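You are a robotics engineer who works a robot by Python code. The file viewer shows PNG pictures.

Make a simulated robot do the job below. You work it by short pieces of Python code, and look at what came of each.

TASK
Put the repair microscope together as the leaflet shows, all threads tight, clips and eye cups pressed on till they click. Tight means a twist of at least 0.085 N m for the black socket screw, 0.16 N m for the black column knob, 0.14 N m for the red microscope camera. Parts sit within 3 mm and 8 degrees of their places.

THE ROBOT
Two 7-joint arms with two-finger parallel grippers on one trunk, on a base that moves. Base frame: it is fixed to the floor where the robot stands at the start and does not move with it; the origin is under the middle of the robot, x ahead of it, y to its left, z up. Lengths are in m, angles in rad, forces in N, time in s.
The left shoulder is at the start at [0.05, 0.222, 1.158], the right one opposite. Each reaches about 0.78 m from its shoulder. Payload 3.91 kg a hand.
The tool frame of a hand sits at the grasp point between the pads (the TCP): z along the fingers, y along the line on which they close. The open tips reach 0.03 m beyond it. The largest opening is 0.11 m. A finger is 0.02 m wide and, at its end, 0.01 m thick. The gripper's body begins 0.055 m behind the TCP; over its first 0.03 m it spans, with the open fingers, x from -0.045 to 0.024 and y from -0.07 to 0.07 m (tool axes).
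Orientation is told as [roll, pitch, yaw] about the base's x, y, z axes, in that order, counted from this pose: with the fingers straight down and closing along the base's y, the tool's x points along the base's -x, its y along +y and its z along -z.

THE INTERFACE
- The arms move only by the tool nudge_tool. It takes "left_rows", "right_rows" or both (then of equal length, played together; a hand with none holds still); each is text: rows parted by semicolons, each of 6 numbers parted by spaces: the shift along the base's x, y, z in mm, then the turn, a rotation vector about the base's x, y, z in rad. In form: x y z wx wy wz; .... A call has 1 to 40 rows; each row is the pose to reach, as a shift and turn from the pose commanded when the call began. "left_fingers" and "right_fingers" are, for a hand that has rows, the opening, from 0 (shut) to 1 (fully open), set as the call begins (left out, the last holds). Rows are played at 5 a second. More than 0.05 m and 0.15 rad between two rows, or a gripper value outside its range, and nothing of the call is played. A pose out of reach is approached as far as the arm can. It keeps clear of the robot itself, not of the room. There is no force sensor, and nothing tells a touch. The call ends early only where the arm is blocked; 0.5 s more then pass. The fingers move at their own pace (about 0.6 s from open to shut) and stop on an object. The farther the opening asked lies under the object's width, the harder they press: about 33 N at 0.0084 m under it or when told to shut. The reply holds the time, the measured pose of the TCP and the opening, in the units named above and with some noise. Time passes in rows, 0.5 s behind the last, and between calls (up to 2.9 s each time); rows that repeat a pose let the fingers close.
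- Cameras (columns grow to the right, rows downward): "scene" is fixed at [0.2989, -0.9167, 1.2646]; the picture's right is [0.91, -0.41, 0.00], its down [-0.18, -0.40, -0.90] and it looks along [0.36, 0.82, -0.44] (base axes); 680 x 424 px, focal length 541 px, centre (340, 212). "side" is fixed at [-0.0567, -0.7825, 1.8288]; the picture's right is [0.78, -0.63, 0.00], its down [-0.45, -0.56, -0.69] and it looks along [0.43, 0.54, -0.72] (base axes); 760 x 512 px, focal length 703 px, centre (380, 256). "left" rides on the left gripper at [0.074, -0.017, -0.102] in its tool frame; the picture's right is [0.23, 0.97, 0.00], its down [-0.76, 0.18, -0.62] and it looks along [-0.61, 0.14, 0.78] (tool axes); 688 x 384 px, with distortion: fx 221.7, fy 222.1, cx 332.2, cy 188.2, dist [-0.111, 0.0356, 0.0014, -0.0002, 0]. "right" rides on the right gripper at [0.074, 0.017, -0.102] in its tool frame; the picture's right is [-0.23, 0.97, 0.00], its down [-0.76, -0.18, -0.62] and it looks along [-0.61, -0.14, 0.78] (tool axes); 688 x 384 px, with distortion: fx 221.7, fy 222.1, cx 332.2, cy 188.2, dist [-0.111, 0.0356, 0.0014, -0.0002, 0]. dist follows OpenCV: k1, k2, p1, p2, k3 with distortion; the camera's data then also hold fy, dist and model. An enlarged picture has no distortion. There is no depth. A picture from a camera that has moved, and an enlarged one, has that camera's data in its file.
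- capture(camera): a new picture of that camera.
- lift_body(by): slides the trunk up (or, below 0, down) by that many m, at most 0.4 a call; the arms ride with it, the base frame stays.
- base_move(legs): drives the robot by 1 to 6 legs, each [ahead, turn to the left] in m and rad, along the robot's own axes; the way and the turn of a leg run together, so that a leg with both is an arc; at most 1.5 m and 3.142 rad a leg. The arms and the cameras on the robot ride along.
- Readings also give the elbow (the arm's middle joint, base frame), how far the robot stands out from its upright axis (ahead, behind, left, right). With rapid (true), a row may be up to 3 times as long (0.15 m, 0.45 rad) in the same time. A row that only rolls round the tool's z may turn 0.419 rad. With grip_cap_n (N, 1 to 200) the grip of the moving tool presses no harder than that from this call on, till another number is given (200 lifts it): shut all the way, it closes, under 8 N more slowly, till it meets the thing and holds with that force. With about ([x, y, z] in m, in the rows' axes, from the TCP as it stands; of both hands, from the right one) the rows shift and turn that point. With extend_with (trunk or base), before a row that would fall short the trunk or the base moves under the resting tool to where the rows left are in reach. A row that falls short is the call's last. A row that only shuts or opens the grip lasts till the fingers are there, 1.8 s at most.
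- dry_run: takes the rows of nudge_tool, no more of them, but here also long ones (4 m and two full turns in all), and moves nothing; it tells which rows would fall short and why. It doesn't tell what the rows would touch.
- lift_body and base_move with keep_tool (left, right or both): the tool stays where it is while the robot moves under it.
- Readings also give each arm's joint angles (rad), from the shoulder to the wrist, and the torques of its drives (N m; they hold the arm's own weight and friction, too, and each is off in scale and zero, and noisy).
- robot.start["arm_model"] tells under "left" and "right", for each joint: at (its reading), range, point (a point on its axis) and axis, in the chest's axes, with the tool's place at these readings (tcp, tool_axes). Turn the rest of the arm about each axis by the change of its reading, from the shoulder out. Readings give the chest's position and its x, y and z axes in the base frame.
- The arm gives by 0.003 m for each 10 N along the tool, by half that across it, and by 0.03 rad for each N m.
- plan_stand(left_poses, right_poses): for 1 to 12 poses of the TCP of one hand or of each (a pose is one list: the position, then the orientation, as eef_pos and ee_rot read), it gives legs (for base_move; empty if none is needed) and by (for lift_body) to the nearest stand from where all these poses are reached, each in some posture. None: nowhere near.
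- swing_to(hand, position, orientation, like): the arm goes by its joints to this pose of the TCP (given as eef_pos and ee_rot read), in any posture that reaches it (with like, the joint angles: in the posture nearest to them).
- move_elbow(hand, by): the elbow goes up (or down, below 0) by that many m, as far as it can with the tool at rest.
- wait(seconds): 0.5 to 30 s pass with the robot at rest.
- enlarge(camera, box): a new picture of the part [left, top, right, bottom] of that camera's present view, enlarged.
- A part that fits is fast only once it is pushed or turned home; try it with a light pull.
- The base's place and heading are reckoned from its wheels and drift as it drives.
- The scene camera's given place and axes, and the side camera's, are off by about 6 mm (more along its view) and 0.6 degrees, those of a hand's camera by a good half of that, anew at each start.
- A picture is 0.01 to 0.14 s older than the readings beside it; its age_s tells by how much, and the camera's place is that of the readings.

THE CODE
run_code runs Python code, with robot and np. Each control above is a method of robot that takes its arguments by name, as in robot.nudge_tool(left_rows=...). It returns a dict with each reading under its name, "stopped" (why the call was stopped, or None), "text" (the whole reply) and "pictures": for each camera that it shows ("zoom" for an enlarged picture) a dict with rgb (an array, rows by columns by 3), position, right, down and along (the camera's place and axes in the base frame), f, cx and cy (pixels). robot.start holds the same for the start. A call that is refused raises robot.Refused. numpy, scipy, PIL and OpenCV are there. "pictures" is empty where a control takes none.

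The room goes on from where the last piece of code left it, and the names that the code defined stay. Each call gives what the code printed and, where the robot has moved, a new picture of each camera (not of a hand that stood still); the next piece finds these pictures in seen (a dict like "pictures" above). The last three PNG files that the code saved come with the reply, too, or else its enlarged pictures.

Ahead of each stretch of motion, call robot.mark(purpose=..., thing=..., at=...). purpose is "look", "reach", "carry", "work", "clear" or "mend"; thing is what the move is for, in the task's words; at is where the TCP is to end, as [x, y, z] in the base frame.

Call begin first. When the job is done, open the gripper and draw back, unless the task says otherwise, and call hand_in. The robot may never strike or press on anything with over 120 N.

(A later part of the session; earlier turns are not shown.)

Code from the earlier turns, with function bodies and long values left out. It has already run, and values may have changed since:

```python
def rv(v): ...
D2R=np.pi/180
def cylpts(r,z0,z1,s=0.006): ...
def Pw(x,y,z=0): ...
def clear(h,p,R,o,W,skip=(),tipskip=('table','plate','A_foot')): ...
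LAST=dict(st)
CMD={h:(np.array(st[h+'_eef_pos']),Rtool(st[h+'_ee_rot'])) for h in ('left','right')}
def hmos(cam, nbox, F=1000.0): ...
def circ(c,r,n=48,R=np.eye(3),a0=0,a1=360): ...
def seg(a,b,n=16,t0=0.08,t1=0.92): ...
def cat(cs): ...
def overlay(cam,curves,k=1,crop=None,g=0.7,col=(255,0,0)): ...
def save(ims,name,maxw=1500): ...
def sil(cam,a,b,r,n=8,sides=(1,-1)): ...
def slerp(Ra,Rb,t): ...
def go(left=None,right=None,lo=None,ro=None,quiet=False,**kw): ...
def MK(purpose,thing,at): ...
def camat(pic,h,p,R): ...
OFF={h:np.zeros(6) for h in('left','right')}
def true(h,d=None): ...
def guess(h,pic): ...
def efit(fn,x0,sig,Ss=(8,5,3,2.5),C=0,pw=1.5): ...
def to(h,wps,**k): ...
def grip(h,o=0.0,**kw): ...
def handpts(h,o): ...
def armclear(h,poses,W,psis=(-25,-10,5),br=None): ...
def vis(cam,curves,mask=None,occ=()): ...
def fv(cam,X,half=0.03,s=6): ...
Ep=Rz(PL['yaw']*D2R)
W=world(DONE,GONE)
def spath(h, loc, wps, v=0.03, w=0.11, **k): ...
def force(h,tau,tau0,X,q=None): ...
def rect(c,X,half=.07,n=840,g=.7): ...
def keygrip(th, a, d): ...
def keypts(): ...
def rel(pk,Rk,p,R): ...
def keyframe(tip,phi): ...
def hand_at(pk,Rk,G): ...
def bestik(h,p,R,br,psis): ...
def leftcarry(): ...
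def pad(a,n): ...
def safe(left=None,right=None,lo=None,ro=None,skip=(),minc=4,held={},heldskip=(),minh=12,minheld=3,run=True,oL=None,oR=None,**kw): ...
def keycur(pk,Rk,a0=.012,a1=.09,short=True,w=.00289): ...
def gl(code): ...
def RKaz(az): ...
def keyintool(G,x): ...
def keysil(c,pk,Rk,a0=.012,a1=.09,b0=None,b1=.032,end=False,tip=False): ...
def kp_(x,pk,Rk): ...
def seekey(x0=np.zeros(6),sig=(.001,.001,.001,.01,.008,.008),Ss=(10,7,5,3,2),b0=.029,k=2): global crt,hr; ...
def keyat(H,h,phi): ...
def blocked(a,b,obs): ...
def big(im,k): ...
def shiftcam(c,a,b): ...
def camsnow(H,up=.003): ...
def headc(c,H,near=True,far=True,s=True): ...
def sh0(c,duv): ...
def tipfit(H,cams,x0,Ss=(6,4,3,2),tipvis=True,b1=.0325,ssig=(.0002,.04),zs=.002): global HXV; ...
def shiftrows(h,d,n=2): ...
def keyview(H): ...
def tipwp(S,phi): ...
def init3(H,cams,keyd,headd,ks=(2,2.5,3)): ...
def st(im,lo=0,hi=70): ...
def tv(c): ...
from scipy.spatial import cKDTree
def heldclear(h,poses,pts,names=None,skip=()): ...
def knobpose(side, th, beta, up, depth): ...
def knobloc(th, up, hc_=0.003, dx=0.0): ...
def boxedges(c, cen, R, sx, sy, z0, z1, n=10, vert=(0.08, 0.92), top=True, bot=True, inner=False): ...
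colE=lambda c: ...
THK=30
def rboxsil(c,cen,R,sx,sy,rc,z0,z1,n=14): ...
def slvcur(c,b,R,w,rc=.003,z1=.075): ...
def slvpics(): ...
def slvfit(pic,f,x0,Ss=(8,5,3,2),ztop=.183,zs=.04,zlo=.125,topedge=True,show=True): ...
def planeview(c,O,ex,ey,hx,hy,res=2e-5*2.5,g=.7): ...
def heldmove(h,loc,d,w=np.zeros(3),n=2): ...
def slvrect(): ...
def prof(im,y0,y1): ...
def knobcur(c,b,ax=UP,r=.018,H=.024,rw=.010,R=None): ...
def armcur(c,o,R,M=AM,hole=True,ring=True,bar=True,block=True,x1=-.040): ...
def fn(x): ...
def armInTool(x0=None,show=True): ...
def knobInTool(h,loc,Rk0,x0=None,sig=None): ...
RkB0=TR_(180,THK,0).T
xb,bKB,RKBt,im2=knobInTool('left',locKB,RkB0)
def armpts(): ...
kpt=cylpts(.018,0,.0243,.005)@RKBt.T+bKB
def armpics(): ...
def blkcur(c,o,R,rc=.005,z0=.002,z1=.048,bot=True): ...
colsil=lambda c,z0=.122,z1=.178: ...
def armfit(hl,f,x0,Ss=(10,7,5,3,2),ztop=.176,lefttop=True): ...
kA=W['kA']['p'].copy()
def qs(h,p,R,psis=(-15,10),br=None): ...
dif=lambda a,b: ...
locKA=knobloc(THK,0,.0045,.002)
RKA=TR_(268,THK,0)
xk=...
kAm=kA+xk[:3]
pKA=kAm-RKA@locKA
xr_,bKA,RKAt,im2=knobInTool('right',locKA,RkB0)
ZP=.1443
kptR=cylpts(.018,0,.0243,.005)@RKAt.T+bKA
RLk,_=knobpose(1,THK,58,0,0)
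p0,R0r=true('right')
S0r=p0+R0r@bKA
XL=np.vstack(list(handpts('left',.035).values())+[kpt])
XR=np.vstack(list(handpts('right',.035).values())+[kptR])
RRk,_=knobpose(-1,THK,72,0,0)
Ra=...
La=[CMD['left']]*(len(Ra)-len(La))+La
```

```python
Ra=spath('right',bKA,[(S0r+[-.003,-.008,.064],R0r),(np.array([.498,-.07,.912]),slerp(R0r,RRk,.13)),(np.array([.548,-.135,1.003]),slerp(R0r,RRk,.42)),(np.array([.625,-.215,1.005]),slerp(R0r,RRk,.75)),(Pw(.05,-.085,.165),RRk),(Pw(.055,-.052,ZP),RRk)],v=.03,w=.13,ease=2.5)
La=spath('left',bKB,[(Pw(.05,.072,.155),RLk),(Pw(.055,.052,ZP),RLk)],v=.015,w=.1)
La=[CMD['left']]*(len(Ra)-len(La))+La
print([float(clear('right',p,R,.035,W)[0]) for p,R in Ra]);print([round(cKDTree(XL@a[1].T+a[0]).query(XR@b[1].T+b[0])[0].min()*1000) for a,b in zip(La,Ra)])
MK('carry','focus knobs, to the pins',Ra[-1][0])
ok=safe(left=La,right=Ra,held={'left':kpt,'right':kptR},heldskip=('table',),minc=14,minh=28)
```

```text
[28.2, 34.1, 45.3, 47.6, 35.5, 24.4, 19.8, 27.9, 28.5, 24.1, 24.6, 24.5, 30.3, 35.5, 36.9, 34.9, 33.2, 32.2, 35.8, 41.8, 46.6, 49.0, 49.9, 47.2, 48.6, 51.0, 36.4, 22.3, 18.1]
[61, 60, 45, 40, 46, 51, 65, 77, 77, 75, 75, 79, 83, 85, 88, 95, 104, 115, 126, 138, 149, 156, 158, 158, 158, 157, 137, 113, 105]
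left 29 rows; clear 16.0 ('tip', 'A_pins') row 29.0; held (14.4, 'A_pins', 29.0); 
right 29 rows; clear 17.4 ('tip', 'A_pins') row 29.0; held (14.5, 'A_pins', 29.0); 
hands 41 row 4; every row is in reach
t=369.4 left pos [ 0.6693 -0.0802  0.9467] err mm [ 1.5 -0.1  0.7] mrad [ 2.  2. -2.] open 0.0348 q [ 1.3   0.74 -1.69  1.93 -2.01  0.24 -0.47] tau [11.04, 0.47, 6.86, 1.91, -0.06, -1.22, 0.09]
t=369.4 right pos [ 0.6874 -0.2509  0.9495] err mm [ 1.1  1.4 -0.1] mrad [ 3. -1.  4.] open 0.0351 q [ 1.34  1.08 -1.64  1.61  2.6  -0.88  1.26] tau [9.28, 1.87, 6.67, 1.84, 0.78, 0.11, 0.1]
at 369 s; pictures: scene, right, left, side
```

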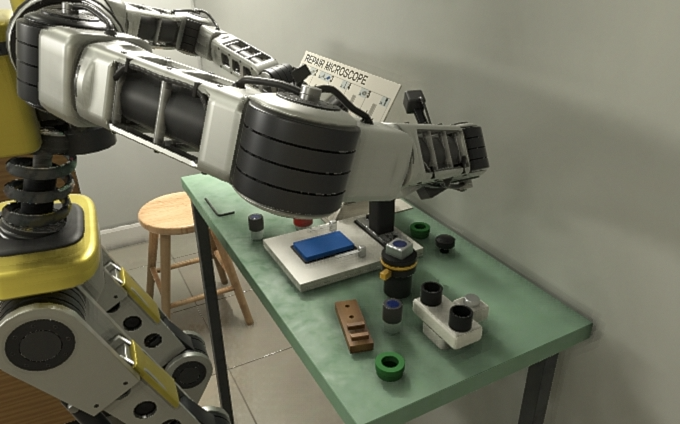

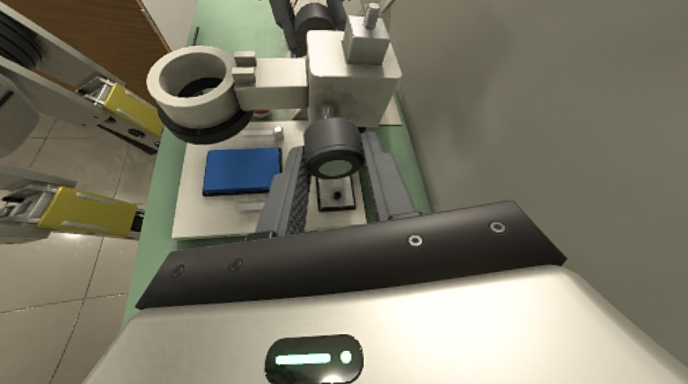

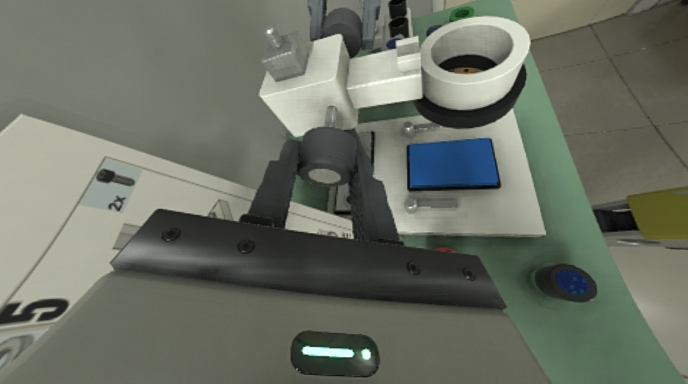

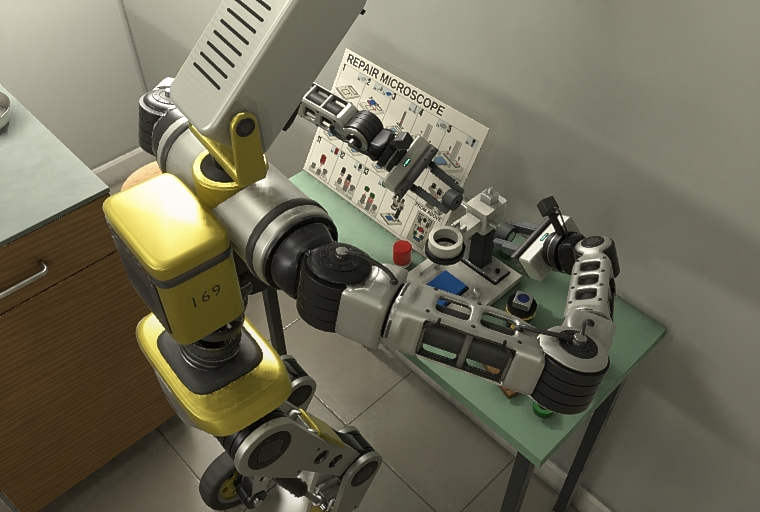

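```python
oAr=Pw(.08,0,.1183)
def kpics(F=900.):
    return hmos('left',(-.45,-.95,1.15,.05),F),hmos('right',(-1.0,-.95,.45,.05),F),fv('side',Pw(.05,0,.15),.085)
pL,pR,gS=kpics()
for h,pc in(('left',pL),('right',pR)): OFF[h]=guess(h,pc)
def kcur(c,b,R,white=True,face=True):
    ax=R[:,2];d=R.T@(c['position']-b);a=np.arctan2(d[1],d[0])/D2R;o=[sil(c,b+ax*.002,b+ax*.017,.0179,8)]
    if d[2]>0: o+=[circ(b,.0179,16,R,a0=a-70,a1=a+70)]+([circ(b+ax*.0243,.0101,24,R)] if white else [])
    else: o+=[circ(b,.0179,32,R),circ(b,.0042,12,R)]
    return o
def pincur(c,o,R,s_,dx=0,dz=0,y0=.026,y1=.042): return [sil(c,o+R@[-.025+dx,s_*y0,.026+dz],o+R@[-.025+dx,s_*y1,.026+dz],.004,8)]
def knobnow(h,d=None):
    p,R=true(h,d);b,Rk=(bKB,RKBt) if h=='left' else (bKA,RKAt);return p+R@b,R@Rk
ims=[]
for c,k in((camat(pL,'left',*true('left')),1),(camat(pR,'right',*true('right')),1),(gS,2)):
    ims.append(overlay(c,armcur(c,oAr,Ep)+kcur(c,*knobnow('left'))+kcur(c,*knobnow('right'))+pincur(c,oAr,Ep,1)+pincur(c,oAr,Ep,-1),k,20))
save(ims[:1],'a.png',1800);save(ims[1:2],'b.png',1800);save(ims[2:],'c.png',1800)
```

```text
at 369 s; pictures: a.png, b.png, c.png
```

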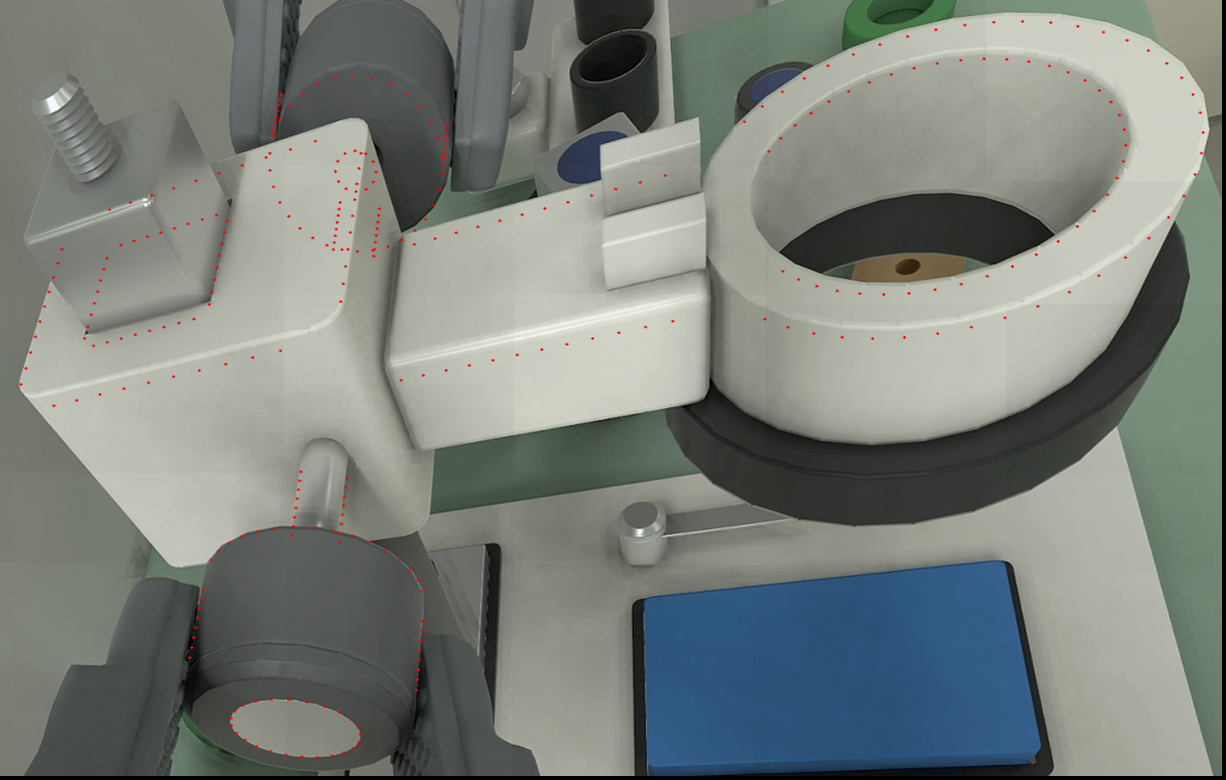

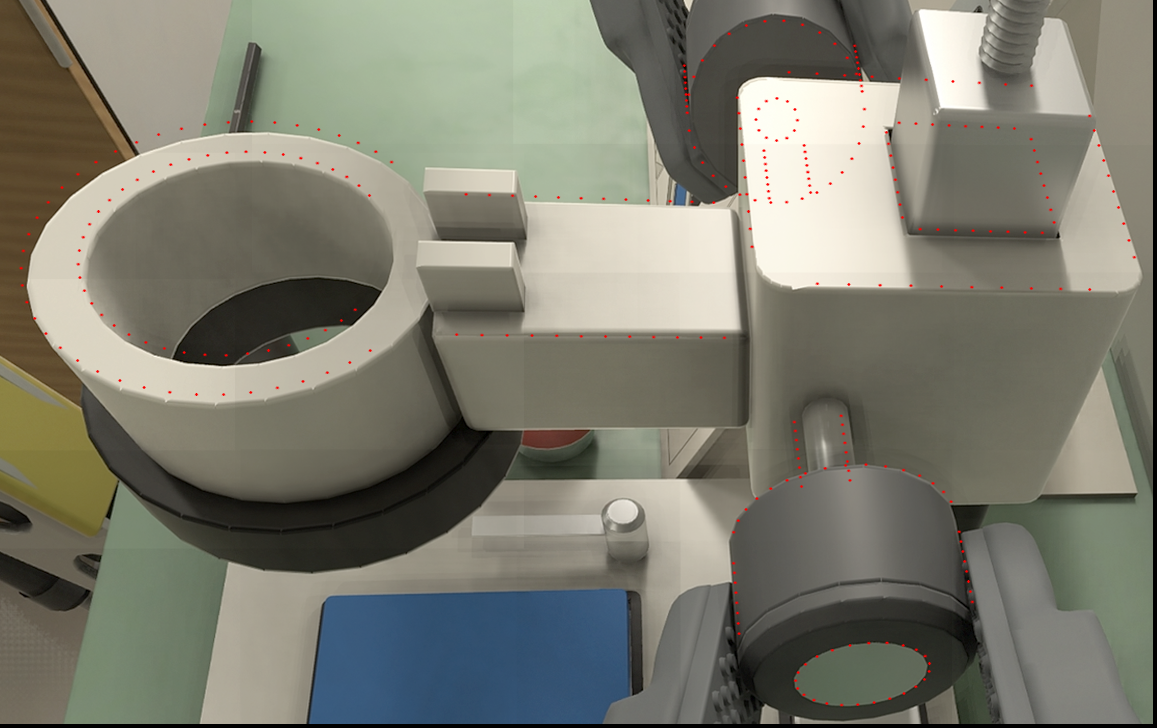

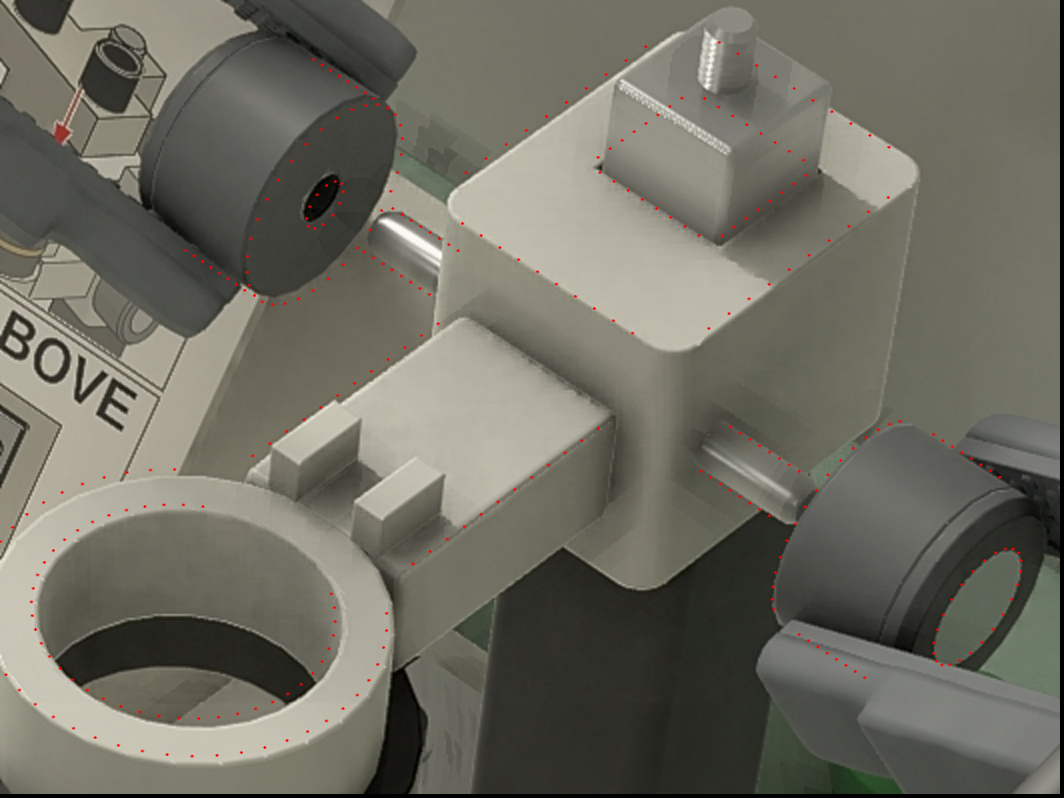

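```python
def kfit(pL,pR,gS,x0,Ss=(10,7,5,3,2),report=True):
    d0={h:OFF[h].copy() for h in OFF}
    def scene_(x):
        Ra=rv(x[3:6])@Ep;oa=oAr+Ep@[0,0,.025]+x[:3]-Ra@[0,0,.025]
        K={};C=[]
        for h,pc,i,j,b,Rk in(('left',pL,6,18,bKB,RKBt),('right',pR,12,23,bKA,RKAt)):
            p,R=true(h,d0[h]+x[i:i+6]);C.append(camat(pc,h,p,R));Q=rv(Rk@[x[j+3],x[j+4],0]);K[h]=(p+R@(b+x[j:j+3]),R@Q@Rk)
        C.append(shiftcam(gS,*x[28:30]));return oa,Ra,K,C
    def curves(x):
        oa,Ra,K,C=scene_(x);out=[]
        for c in C:
            cs=armcur(c,oa,Ra,hole=False,bar=False)+[seg(oa+Ra@[-.068,s_*.016,.0327],oa+Ra@[-.04,s_*.016,.0327],8,0,1) for s_ in(1,-1)]+rboxsil(c,oa+Ra@[-.006,0,0],Ra,.0601,.0481,.005,.003,.047,8)
            for s_ in(1,-1): cs+=pincur(c,oa,Ra,s_,x[30],x[31],.028,.0415)*2
            for h in K: cs+=kcur(c,*K[h])
            out.append((c,cat(cs)))
        return out
    def select(x):
        oa,Ra,K,C=scene_(x);bx=lambda c,h:dict(k='box',p=oa+Ra@c,R=Ra,h=np.array(h))
        occ=[bx([-.006,0,.025],[.029,.0225,.0243]),bx([-.006,0,.025],[.027,.0235,.0243]),bx([0,0,.055],[.012,.012,.0135]),bx([-.078,0,.036],[.008,.012,.004]),bx([-.061,0,.022],[.025,.015,.0098]),dict(k='cyl',p=oa+Ra@[0,0,.075],R=Ra,h=np.array([.0045,.007]))]
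        for h in K:
            occ.append(dict(k='cyl',p=K[h][0]+K[h][1][:,2]*.012,R=K[h][1],h=np.array([.0172,.0114])))
            p,R=true(h,d0[h]+x[6:12] if h=='left' else d0[h]+x[12:18])
            occ+=[dict(k='box',p=p+R@[0,s_*.0245,-.01],R=R,h=np.array([.0105,.0065,.0405])) for s_ in(1,-1)]
        S=[]
        for c,(P,Tn) in curves(x):
            Pv,_=vis(c,[(P,np.c_[np.arange(len(P)),np.zeros((len(P),2))])],None,occ);S.append(_[:,0].astype(int))
        return S
    S=select(x0)
    fn=lambda x:[(c,(P[s_],Tn[s_])) for (c,(P,Tn)),s_ in zip(curves(x),S)]
    sig=[.0005]*3+[.008]*3+([.002]*3+[.004]*3)*2+([.0007]*3+[.005]*2)*2+[.0015]*2+[.0004]*2
    x,i=efit(fn,x0,sig,Ss);oa,Ra,K,C=scene_(x);res={}
    for h,s_ in(('left',1),('right',-1)):
        b=Ra.T@(K[h][0]-oa)-[-.025+x[30],0,.026+x[31]];ax=Ra.T@K[h][1][:,2];res[h]=(b,ax,Ra)
        if report: print(h,'face mm',np.round(b*1000,2),'axis mrad',np.round(ax[[0,2]]*1000,1))
    if report: print(i,'arm',np.round(x[:6]*1000,1),'hands',np.round(x[6:18]*1000,1),'in grip',np.round(x[18:28]*1000,1),'rest',np.round(x[28:]*1000,2))
    return x,res,[overlay(c,[cur],k,20) for (c,cur),k in zip(fn(x),(1,1,2))]
x0=np.zeros(32);x0[5]=.01
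xK,res,ims=kfit(pL,pR,gS,x0,Ss=(16,12,8,5));xK,res,ims=kfit(pL,pR,gS,xK,Ss=(5,3,2));xK,res,ims=kfit(pL,pR,gS,xK,Ss=(3,2))
save(ims[:1],'a.png',1800);save(ims[1:2],'b.png',1800);save(ims[2:],'c.png',1800)
```

```text
left face mm [-1.35 53.7   0.02] axis mrad [ 2.3 11.4]
right face mm [  0.12 -51.17   0.75] axis mrad [ 1.4 -5.7]
{'inl': 0.75, 'rms': 0.47} arm [ 0.  -0.3  0.1 -1.  -8.9 -0.4] hands [ 0.4  1.5 -0.5  4.2 -0.   2.5 -0.7  0.5 -0.2  3.7 -0.3 -1.4] in grip [ 0.7 -0.2 -1.2 -0.6  2.2  0.1 -0.3 -0.3 -1.8 -2.2] rest [-0.84 -0.27  0.95 -0.67]
left face mm [-1.53 53.66  0.37] axis mrad [ 1.5 12.4]
right face mm [ -0.01 -51.18   1.03] axis mrad [ 3.2 -6.6]
{'inl': 0.82, 'rms': 0.42} arm [ 0.  -0.3  0.2 -1.4 -9.5 -0.9] hands [ 0.3  1.5 -0.4  5.7 -0.8  2.8 -0.6  0.5 -0.3  4.7 -0.7 -1. ] in grip [ 0.7 -0.2 -1.1 -0.9  3.   0.2 -0.4 -0.4 -2.7 -2.4] rest [-0.87 -0.26  1.07 -0.95]
left face mm [-1.59 53.65  0.48] axis mrad [ 1.5 11.8]
right face mm [ -0.05 -51.16   1.13] axis mrad [ 4.1 -6.4]
{'inl': 0.83, 'rms': 0.42} arm [ 0.  -0.3  0.2 -1.  -9.9 -1. ] hands [ 0.3  1.5 -0.4  6.3 -1.2  3.1 -0.6  0.6 -0.4  5.2 -0.8 -0.7] in grip [ 0.7 -0.2 -1.1 -1.2  3.8  0.2 -0.4 -0.4 -3.3 -2.5] rest [-0.88 -0.23  1.12 -1.07]
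at 369 s; pictures: a.png, b.png, c.png
```

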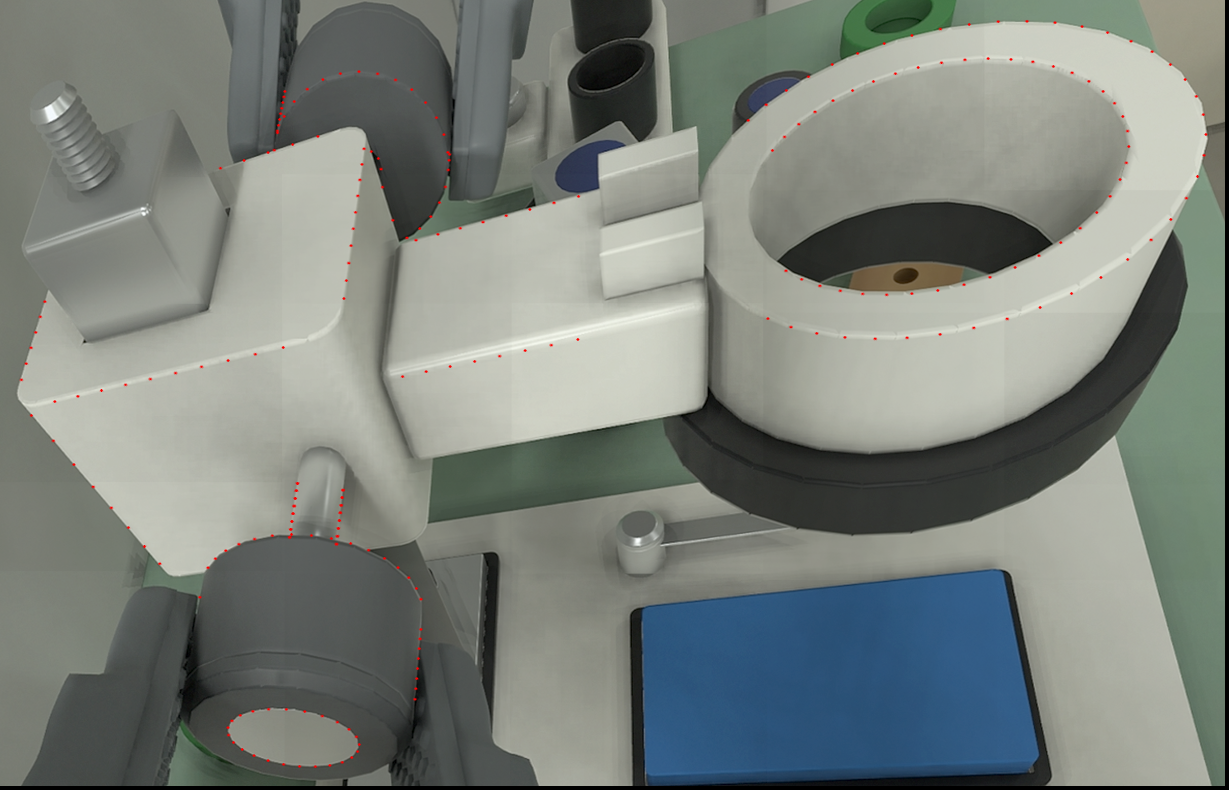

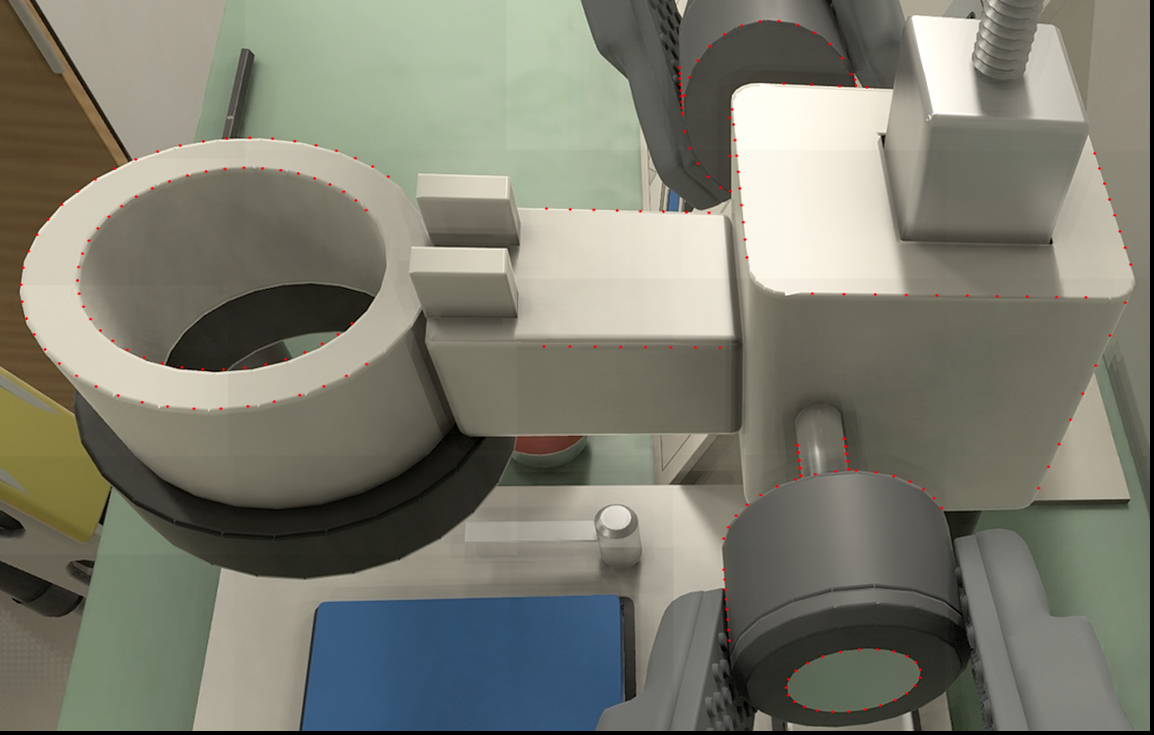

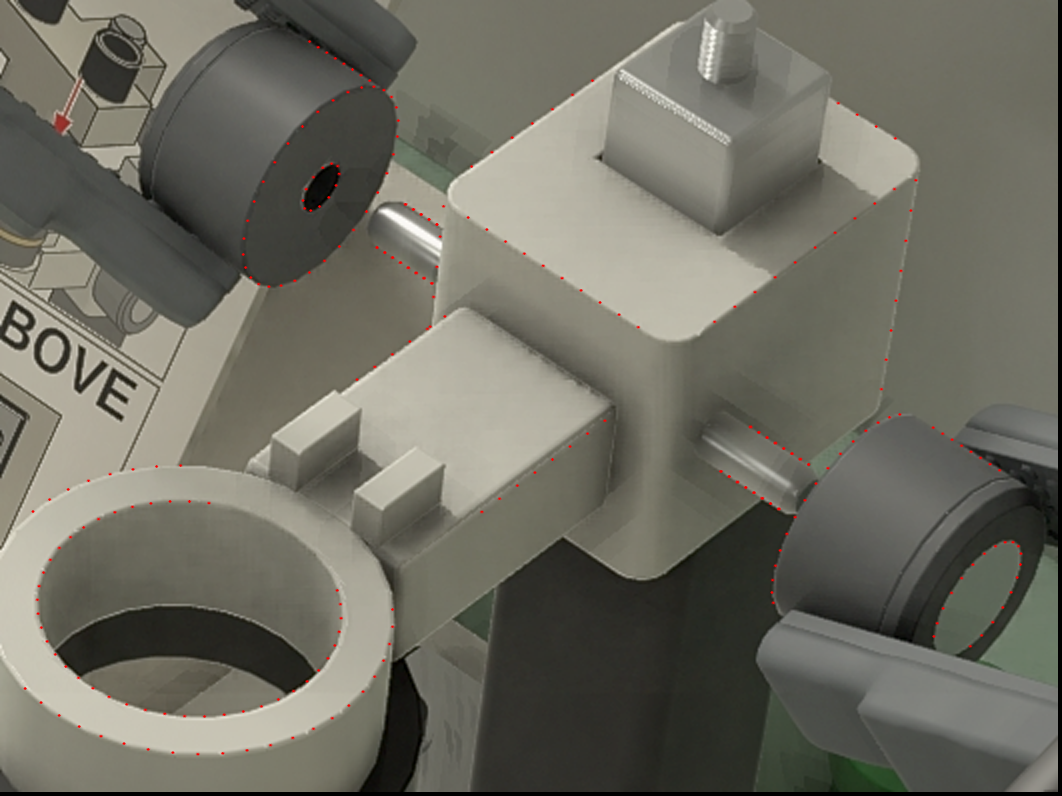

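```python
Ra_=res['left'][2]
go(left=heldmove('left',bKB,Ra_@[.0014,-.0081,-.0004],Ra_@[-.010,0,.001],2),right=heldmove('right',bKA,Ra_@[0,.0056,-.001],Ra_@[-.006,0,-.003],2))
pL,pR,gS=kpics();xK2,res,ims=kfit(pL,pR,gS,xK,Ss=(7,5,3,2));xK2,res,ims=kfit(pL,pR,gS,xK2,Ss=(3,2))
save([ims[2]],'c.png',1800);tauL0=np.array(LAST['left_joint torques']);tauR0=np.array(LAST['right_joint torques'])
```

```text
t=370.3 left pos [ 0.6706 -0.087   0.9455] err mm [0.7 1.  0.2] mrad [-0. -2. -1.] open 0.0348 q [ 1.27  0.72 -1.66  1.91 -2.04  0.24 -0.46] tau [11.22, 0.77, 6.73, 1.66, 0.03, -1.37, 0.04]
t=370.3 right pos [ 0.6862 -0.2466  0.9488] err mm [ 0.5  0.1 -0. ] mrad [0. 1. 5.] open 0.0351 q [ 1.35  1.07 -1.65  1.62  2.58 -0.86  1.28] tau [9.1, 1.7, 6.96, 1.52, 0.88, 0.02, 0.08]
left face mm [-0.5  45.79  0.35] axis mrad [ 1.5 -0.2]
right face mm [ -0.49 -46.08  -0.57] axis mrad [4.8 2.1]
{'inl': 0.85, 'rms': 0.46} arm [  0.   -0.3   0.2  -0.1 -10.4  -1.2] hands [ 0.1  1.7 -0.1  6.1 -4.1  1.7 -0.8 -0.  -1.   4.1  2.4  2.7] in grip [ 0.7 -0.2 -1.2 -1.6  4.3  0.1 -0.4 -0.3 -3.7 -3.4] rest [-0.9  -0.23  1.14 -1.09]
left face mm [-0.53 45.78  0.39] axis mrad [ 1.4 -0.8]
right face mm [ -0.49 -46.06  -0.53] axis mrad [5.9 3. ]
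{'inl': 0.84, 'rms': 0.44} arm [  0.   -0.3   0.2   0.1 -10.5  -1.1] hands [ 0.1  1.7 -0.1  6.1 -4.4  2.  -0.7  0.  -1.   4.   3.   3.6] in grip [ 0.7 -0.2 -1.1 -1.7  4.7  0.1 -0.4 -0.3 -4.1 -3.9] rest [-0.89 -0.22  1.17 -1.14]
at 370 s; pictures: scene, right, left, side, c.png
```

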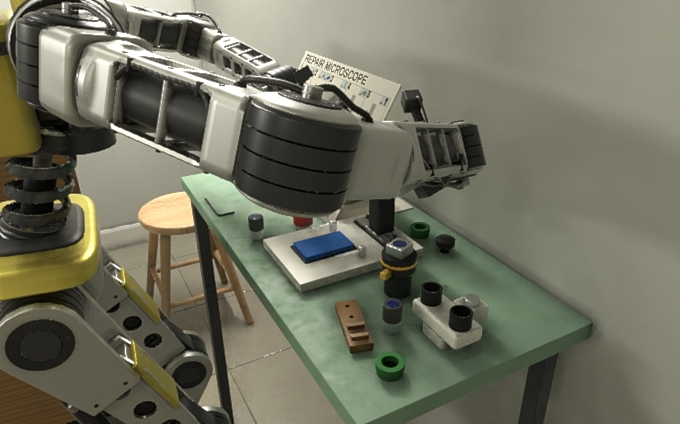

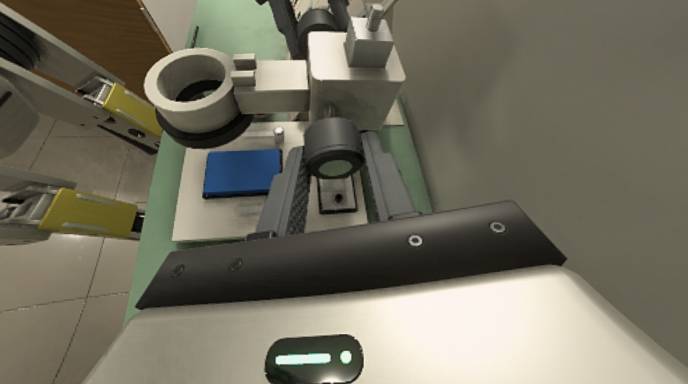

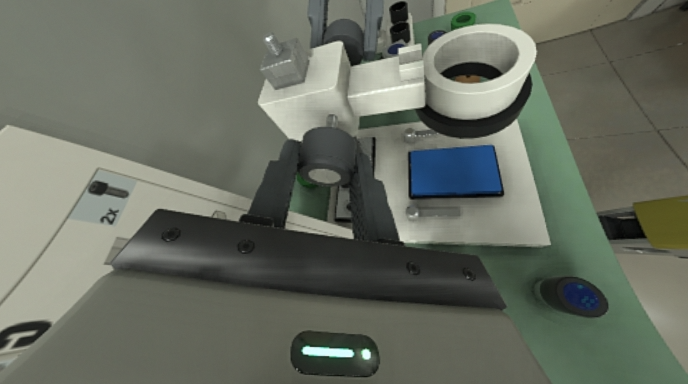

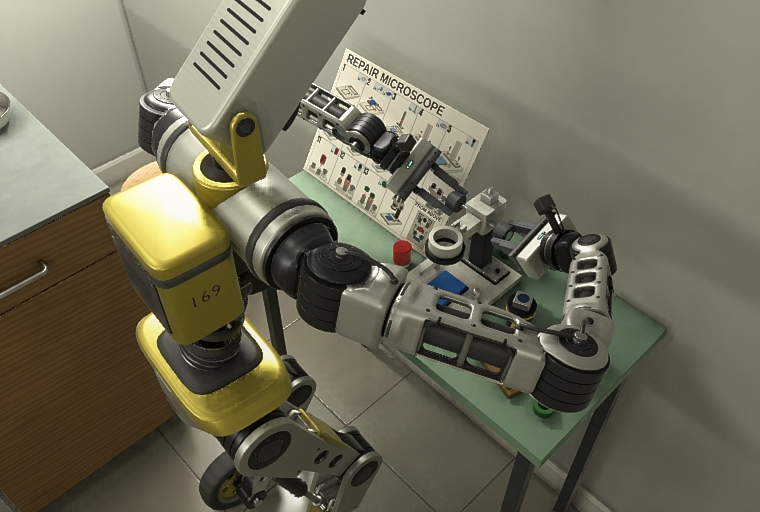

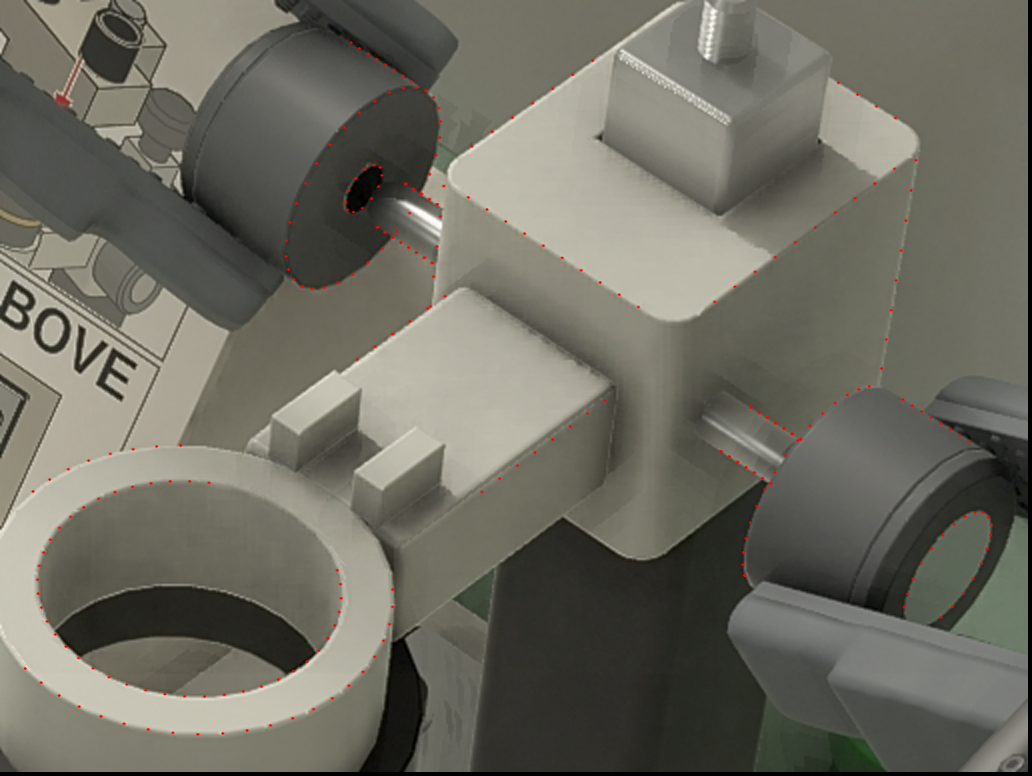

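```python
MK('work','focus knobs, push onto the pins',true('right')[0]+Ep[:,1]*.02)
go(left=heldmove('left',bKB,Ra_@[.0004,-.001,-.0003],n=1)+heldmove('left',bKB,Ra_@[.0004,-.006,-.0003],n=1),right=heldmove('right',bKA,Ra_@[.0003,.001,.0002],n=1)+heldmove('right',bKA,Ra_@[.0003,.006,.0002],n=1))
def kforce():
    for h,t in(('left',tauL0),('right',tauR0)): print(h,'F',np.round(Ep.T@force(h,LAST[h+'_joint torques'],t,knobnow(h)[0])[0],1),end='; ')
    print()
kforce()
pL,pR,gS=kpics();xK3,res,ims=kfit(pL,pR,gS,xK2,Ss=(12,8,5,3,2));xK3,res,ims=kfit(pL,pR,gS,xK3,Ss=(3,2))
save([ims[2]],'c.png',1800)
```

```text
t=371.1 left pos [ 0.6713 -0.0945  0.9442] err mm [ 0.5 -0.5 -0.8] mrad [ 1. -1. -0.] open 0.0348 q [ 1.25  0.7  -1.64  1.9  -2.07  0.26 -0.44] tau [11.16, -0.84, 6.89, 1.67, 0.0, -1.42, 0.06]
t=371.1 right pos [ 0.685  -0.2415  0.9482] err mm [-0.5 -0.8 -0.8] mrad [0. 1. 6.] open 0.0351 q [ 1.35  1.06 -1.65  1.63  2.57 -0.85  1.3 ] tau [9.7, 2.23, 6.92, 1.89, 0.81, 0.17, 0.12]
left F [-1.7  5.   1.5]; right F [-0.4  0.2 -0.1]; 
left face mm [-0.43 39.77  0.39] axis mrad [-0.4 -0.7]
right face mm [  0.07 -39.96  -0.03] axis mrad [7.6 1.6]
{'inl': 0.83, 'rms': 0.45} arm [  0.1  -0.3   0.1  -1.8 -11.5  -2.8] hands [-0.2  1.8 -0.   5.2 -4.5  2.6 -0.6  0.2 -0.7  3.5  2.6  3.3] in grip [ 0.7 -0.2 -1.1 -1.7  5.8  0.1 -0.4 -0.3 -4.5 -3.9] rest [-0.91 -0.17  1.14 -1.17]
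left face mm [-0.43 39.76  0.41] axis mrad [-0.  -1.4]
right face mm [  0.07 -39.97  -0.03] axis mrad [7.8 1.6]
{'inl': 0.83, 'rms': 0.45} arm [  0.1  -0.3   0.1  -2.2 -11.6  -2.9] hands [-0.2  1.8 -0.1  4.8 -4.7  2.5 -0.6  0.2 -0.7  3.1  2.4  3.1] in grip [ 0.7 -0.2 -1.1 -1.8  6.6  0.1 -0.4 -0.3 -4.8 -3.9] rest [-0.92 -0.17  1.13 -1.17]
at 371 s; pictures: scene, right, left, side, c.png
```

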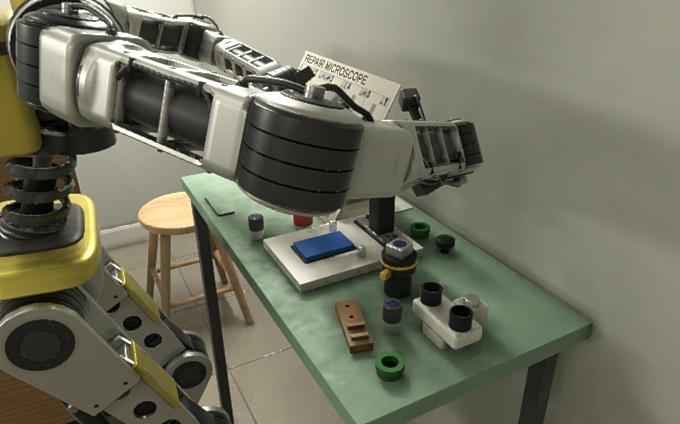

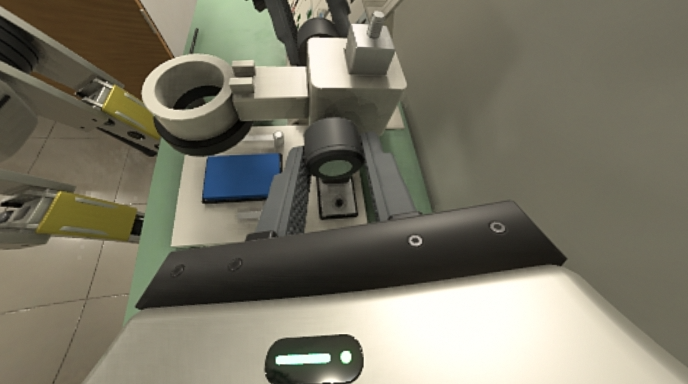

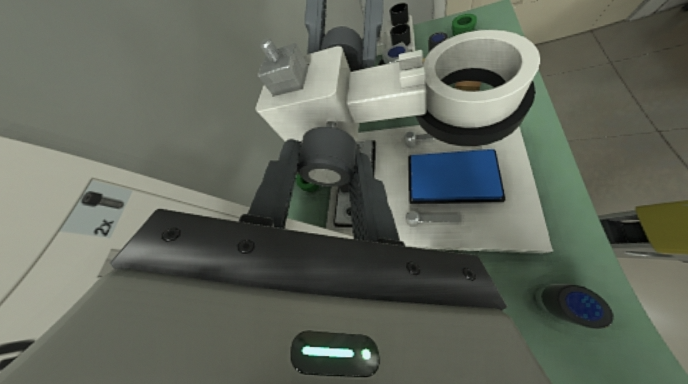

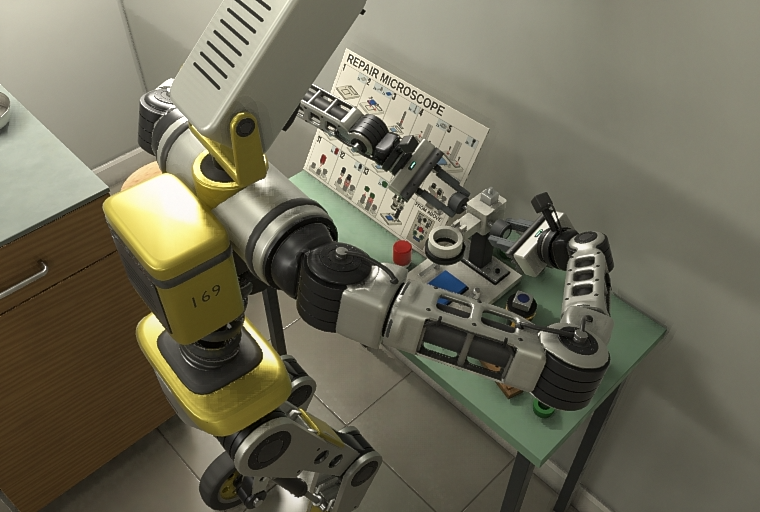

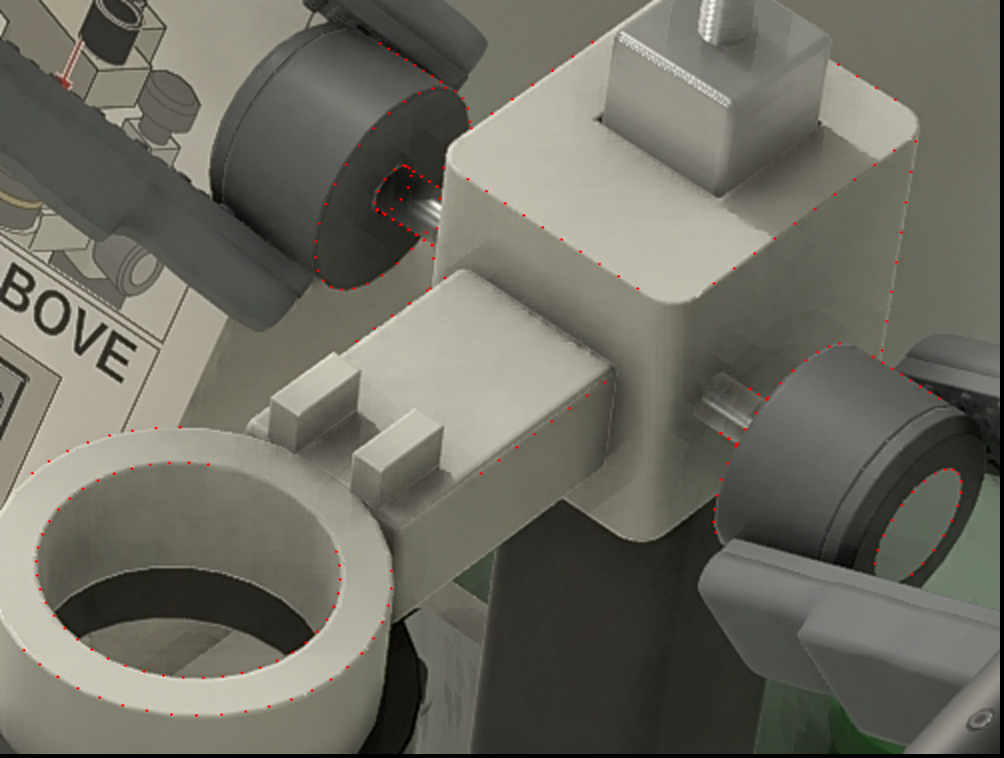

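```python
go(left=heldmove('left',bKB,Ra_@[.0002,-.0135,-.0002],n=3),right=heldmove('right',bKA,Ra_@[0,.0137,0],n=3))
kforce()
pL,pR,gS=kpics();xK4,res,ims=kfit(pL,pR,gS,xK3,Ss=(14,9,5,3,2));xK4,res,ims=kfit(pL,pR,gS,xK4,Ss=(3,2))
save([ims[2]],'c.png',1800)
```

```text
t=372.1 left pos [ 0.6737 -0.1077  0.945 ] err mm [ 1.5 -0.3  0.2] mrad [-3.  2. -2.] open 0.0348 q [ 1.23  0.65 -1.6   1.88 -2.11  0.29 -0.41] tau [12.32, -0.73, 6.44, 1.73, 0.1, -1.34, 0.0]
t=372.1 right pos [ 0.6844 -0.2258  0.9484] err mm [ 0.1  1.3 -0.6] mrad [0. 3. 7.] open 0.0351 q [ 1.35  1.04 -1.65  1.65  2.56 -0.81  1.33] tau [9.63, 1.57, 6.92, 1.51, 0.79, 0.11, 0.08]
left F [-1.   3.7  1.2]; right F [-0.5 -0.2  0.2]; 
left face mm [-0.1  25.81  0.21] axis mrad [-1.  -3.8]
right face mm [  0.07 -26.17  -0.09] axis mrad [9.1 0.7]
{'inl': 0.82, 'rms': 0.41} arm [  0.1  -0.3   0.1  -2.  -12.5  -5. ] hands [ 0.1  1.4 -0.2  3.1 -4.4  2.3 -0.6  0.4 -0.9  4.1  2.   2.4] in grip [ 0.9 -0.2 -1.2 -1.4  7.6  0.2 -0.4 -0.4 -4.6 -3.7] rest [-0.95 -0.19  1.13 -1.17]
left face mm [-0.11 25.8   0.22] axis mrad [-0.3 -4.5]
right face mm [  0.07 -26.16  -0.09] axis mrad [9.  0.1]
{'inl': 0.83, 'rms': 0.41} arm [  0.   -0.3   0.2  -2.3 -12.7  -5.3] hands [ 0.1  1.4 -0.3  2.6 -4.5  1.9 -0.7  0.4 -0.9  4.1  1.7  2.1] in grip [ 0.9 -0.2 -1.2 -1.2  8.3  0.2 -0.4 -0.4 -4.5 -3.5] rest [-0.97 -0.19  1.13 -1.17]
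at 372 s; pictures: scene, right, left, side, c.png
```

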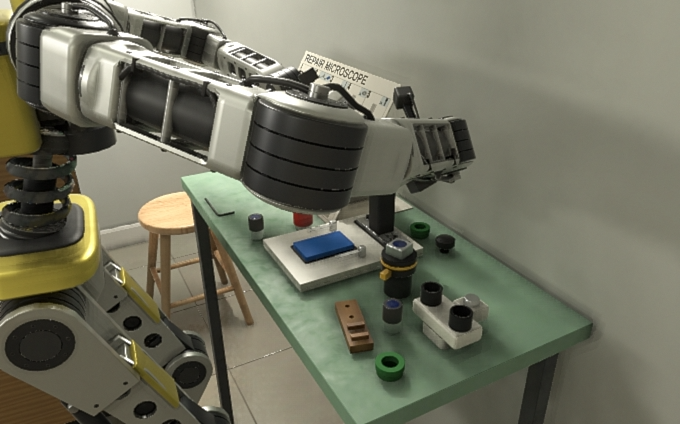

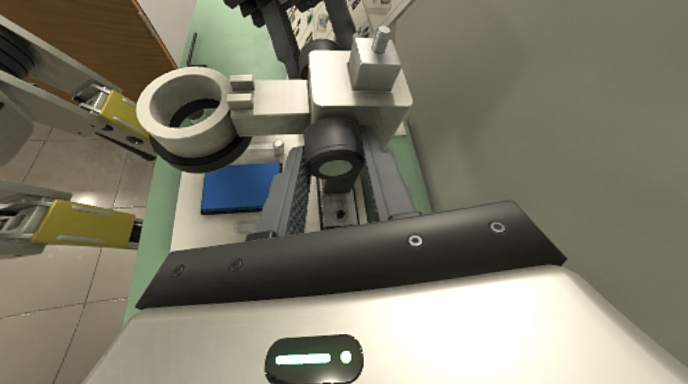

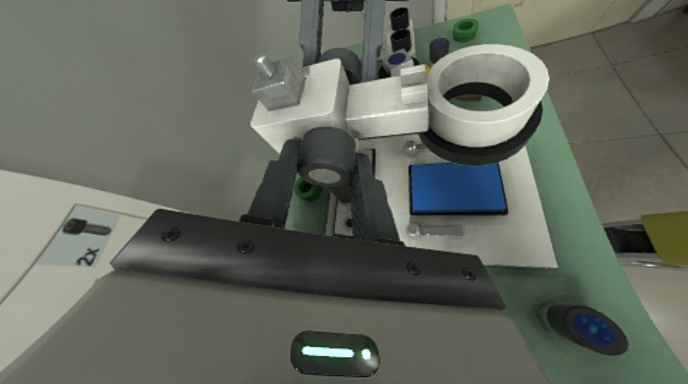

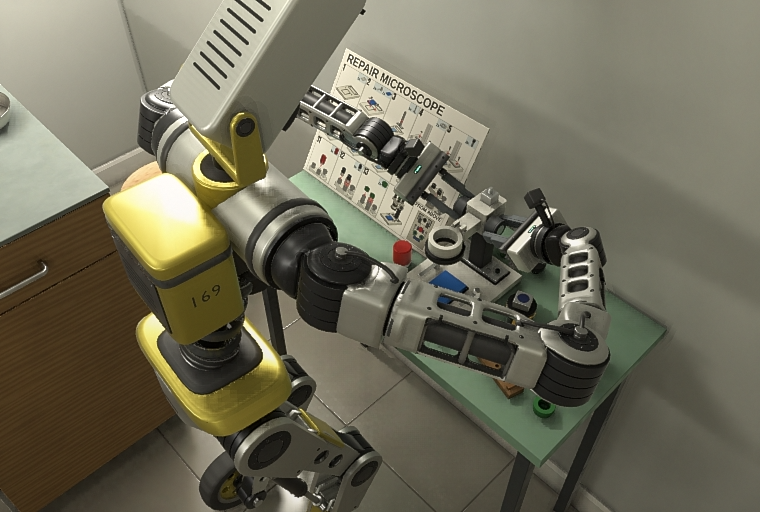

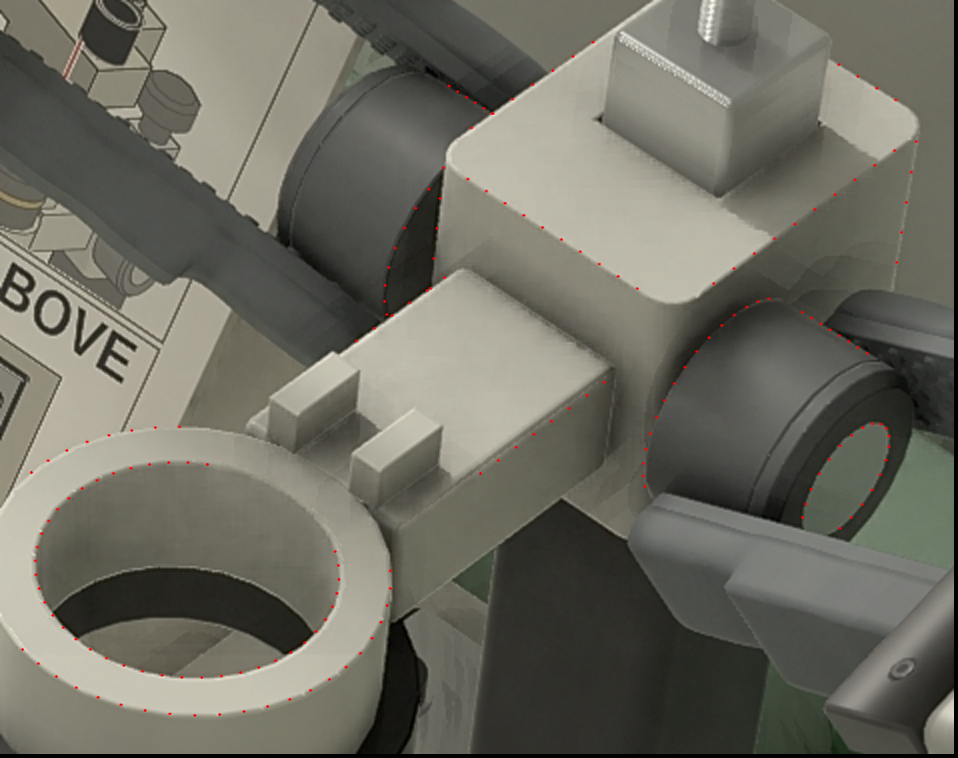

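```python
tauL0=np.array(LAST['left_joint torques']);tauR0=np.array(LAST['right_joint torques']);KN0={h:(CMD[h][0].copy(),CMD[h][1].copy()) for h in CMD}
go(left=heldmove('left',bKB,Ra_@[0,-.0066,0],n=3),right=heldmove('right',bKA,Ra_@[0,.007,0],n=3))
kforce()
def kcheck(x,dl,dr):
    pL,pR,gS=kpics();x=x.copy();x[6:9]+=Ra_@[0,dl,0];x[12:15]+=Ra_@[0,dr,0]
    x,res,ims=kfit(pL,pR,gS,x,Ss=(14,9,5,3,2),report=False);return kfit(pL,pR,gS,x,Ss=(3,2))
xK5,res,ims=kcheck(xK4,.004,-.004);save([ims[2]],'c.png',1800);save(ims[:1],'a.png');save(ims[1:2],'b.png')
```

```text
t=373.1 left pos [ 0.6755 -0.11    0.9457] err mm [2.8 4.  0.9] mrad [1. 1. 0.] open 0.0348 q [ 1.22  0.65 -1.59  1.88 -2.12  0.3  -0.4 ] tau [11.1, -6.35, 6.97, 3.52, -0.03, -2.18, 0.06]
t=373.1 right pos [ 0.6846 -0.2235  0.9497] err mm [ 0.9 -3.4  0.7] mrad [-2.  1.  1.] open 0.0351 q [ 1.35  1.04 -1.65  1.66  2.55 -0.8   1.34] tau [10.18, -1.97, 7.27, 4.07, 1.31, 0.36, 0.14]
left F [-1.6 14.8  2.3]; right F [-1.9 -8.8  0.5]; 
left face mm [-0.14 23.73 -0.12] axis mrad [3.  1.6]
right face mm [  0.22 -24.03  -0.12] axis mrad [-0.7 -4.6]
{'inl': 0.83, 'rms': 0.42} arm [  0.1  -0.2   0.2  -8.6 -11.7  -0.9] hands [-0.5  5.8 -0.6  3.2 -3.8  4.2 -0.2 -4.5 -0.5  2.5 -0.9 -2.9] in grip [ 0.8 -0.2 -1.1 -0.6  9.7  0.1 -0.4 -0.3 -4.1 -3.2] rest [-0.98 -0.11  1.13 -1.17]
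at 373 s; pictures: scene, side, c.png, a.png, b.png
```

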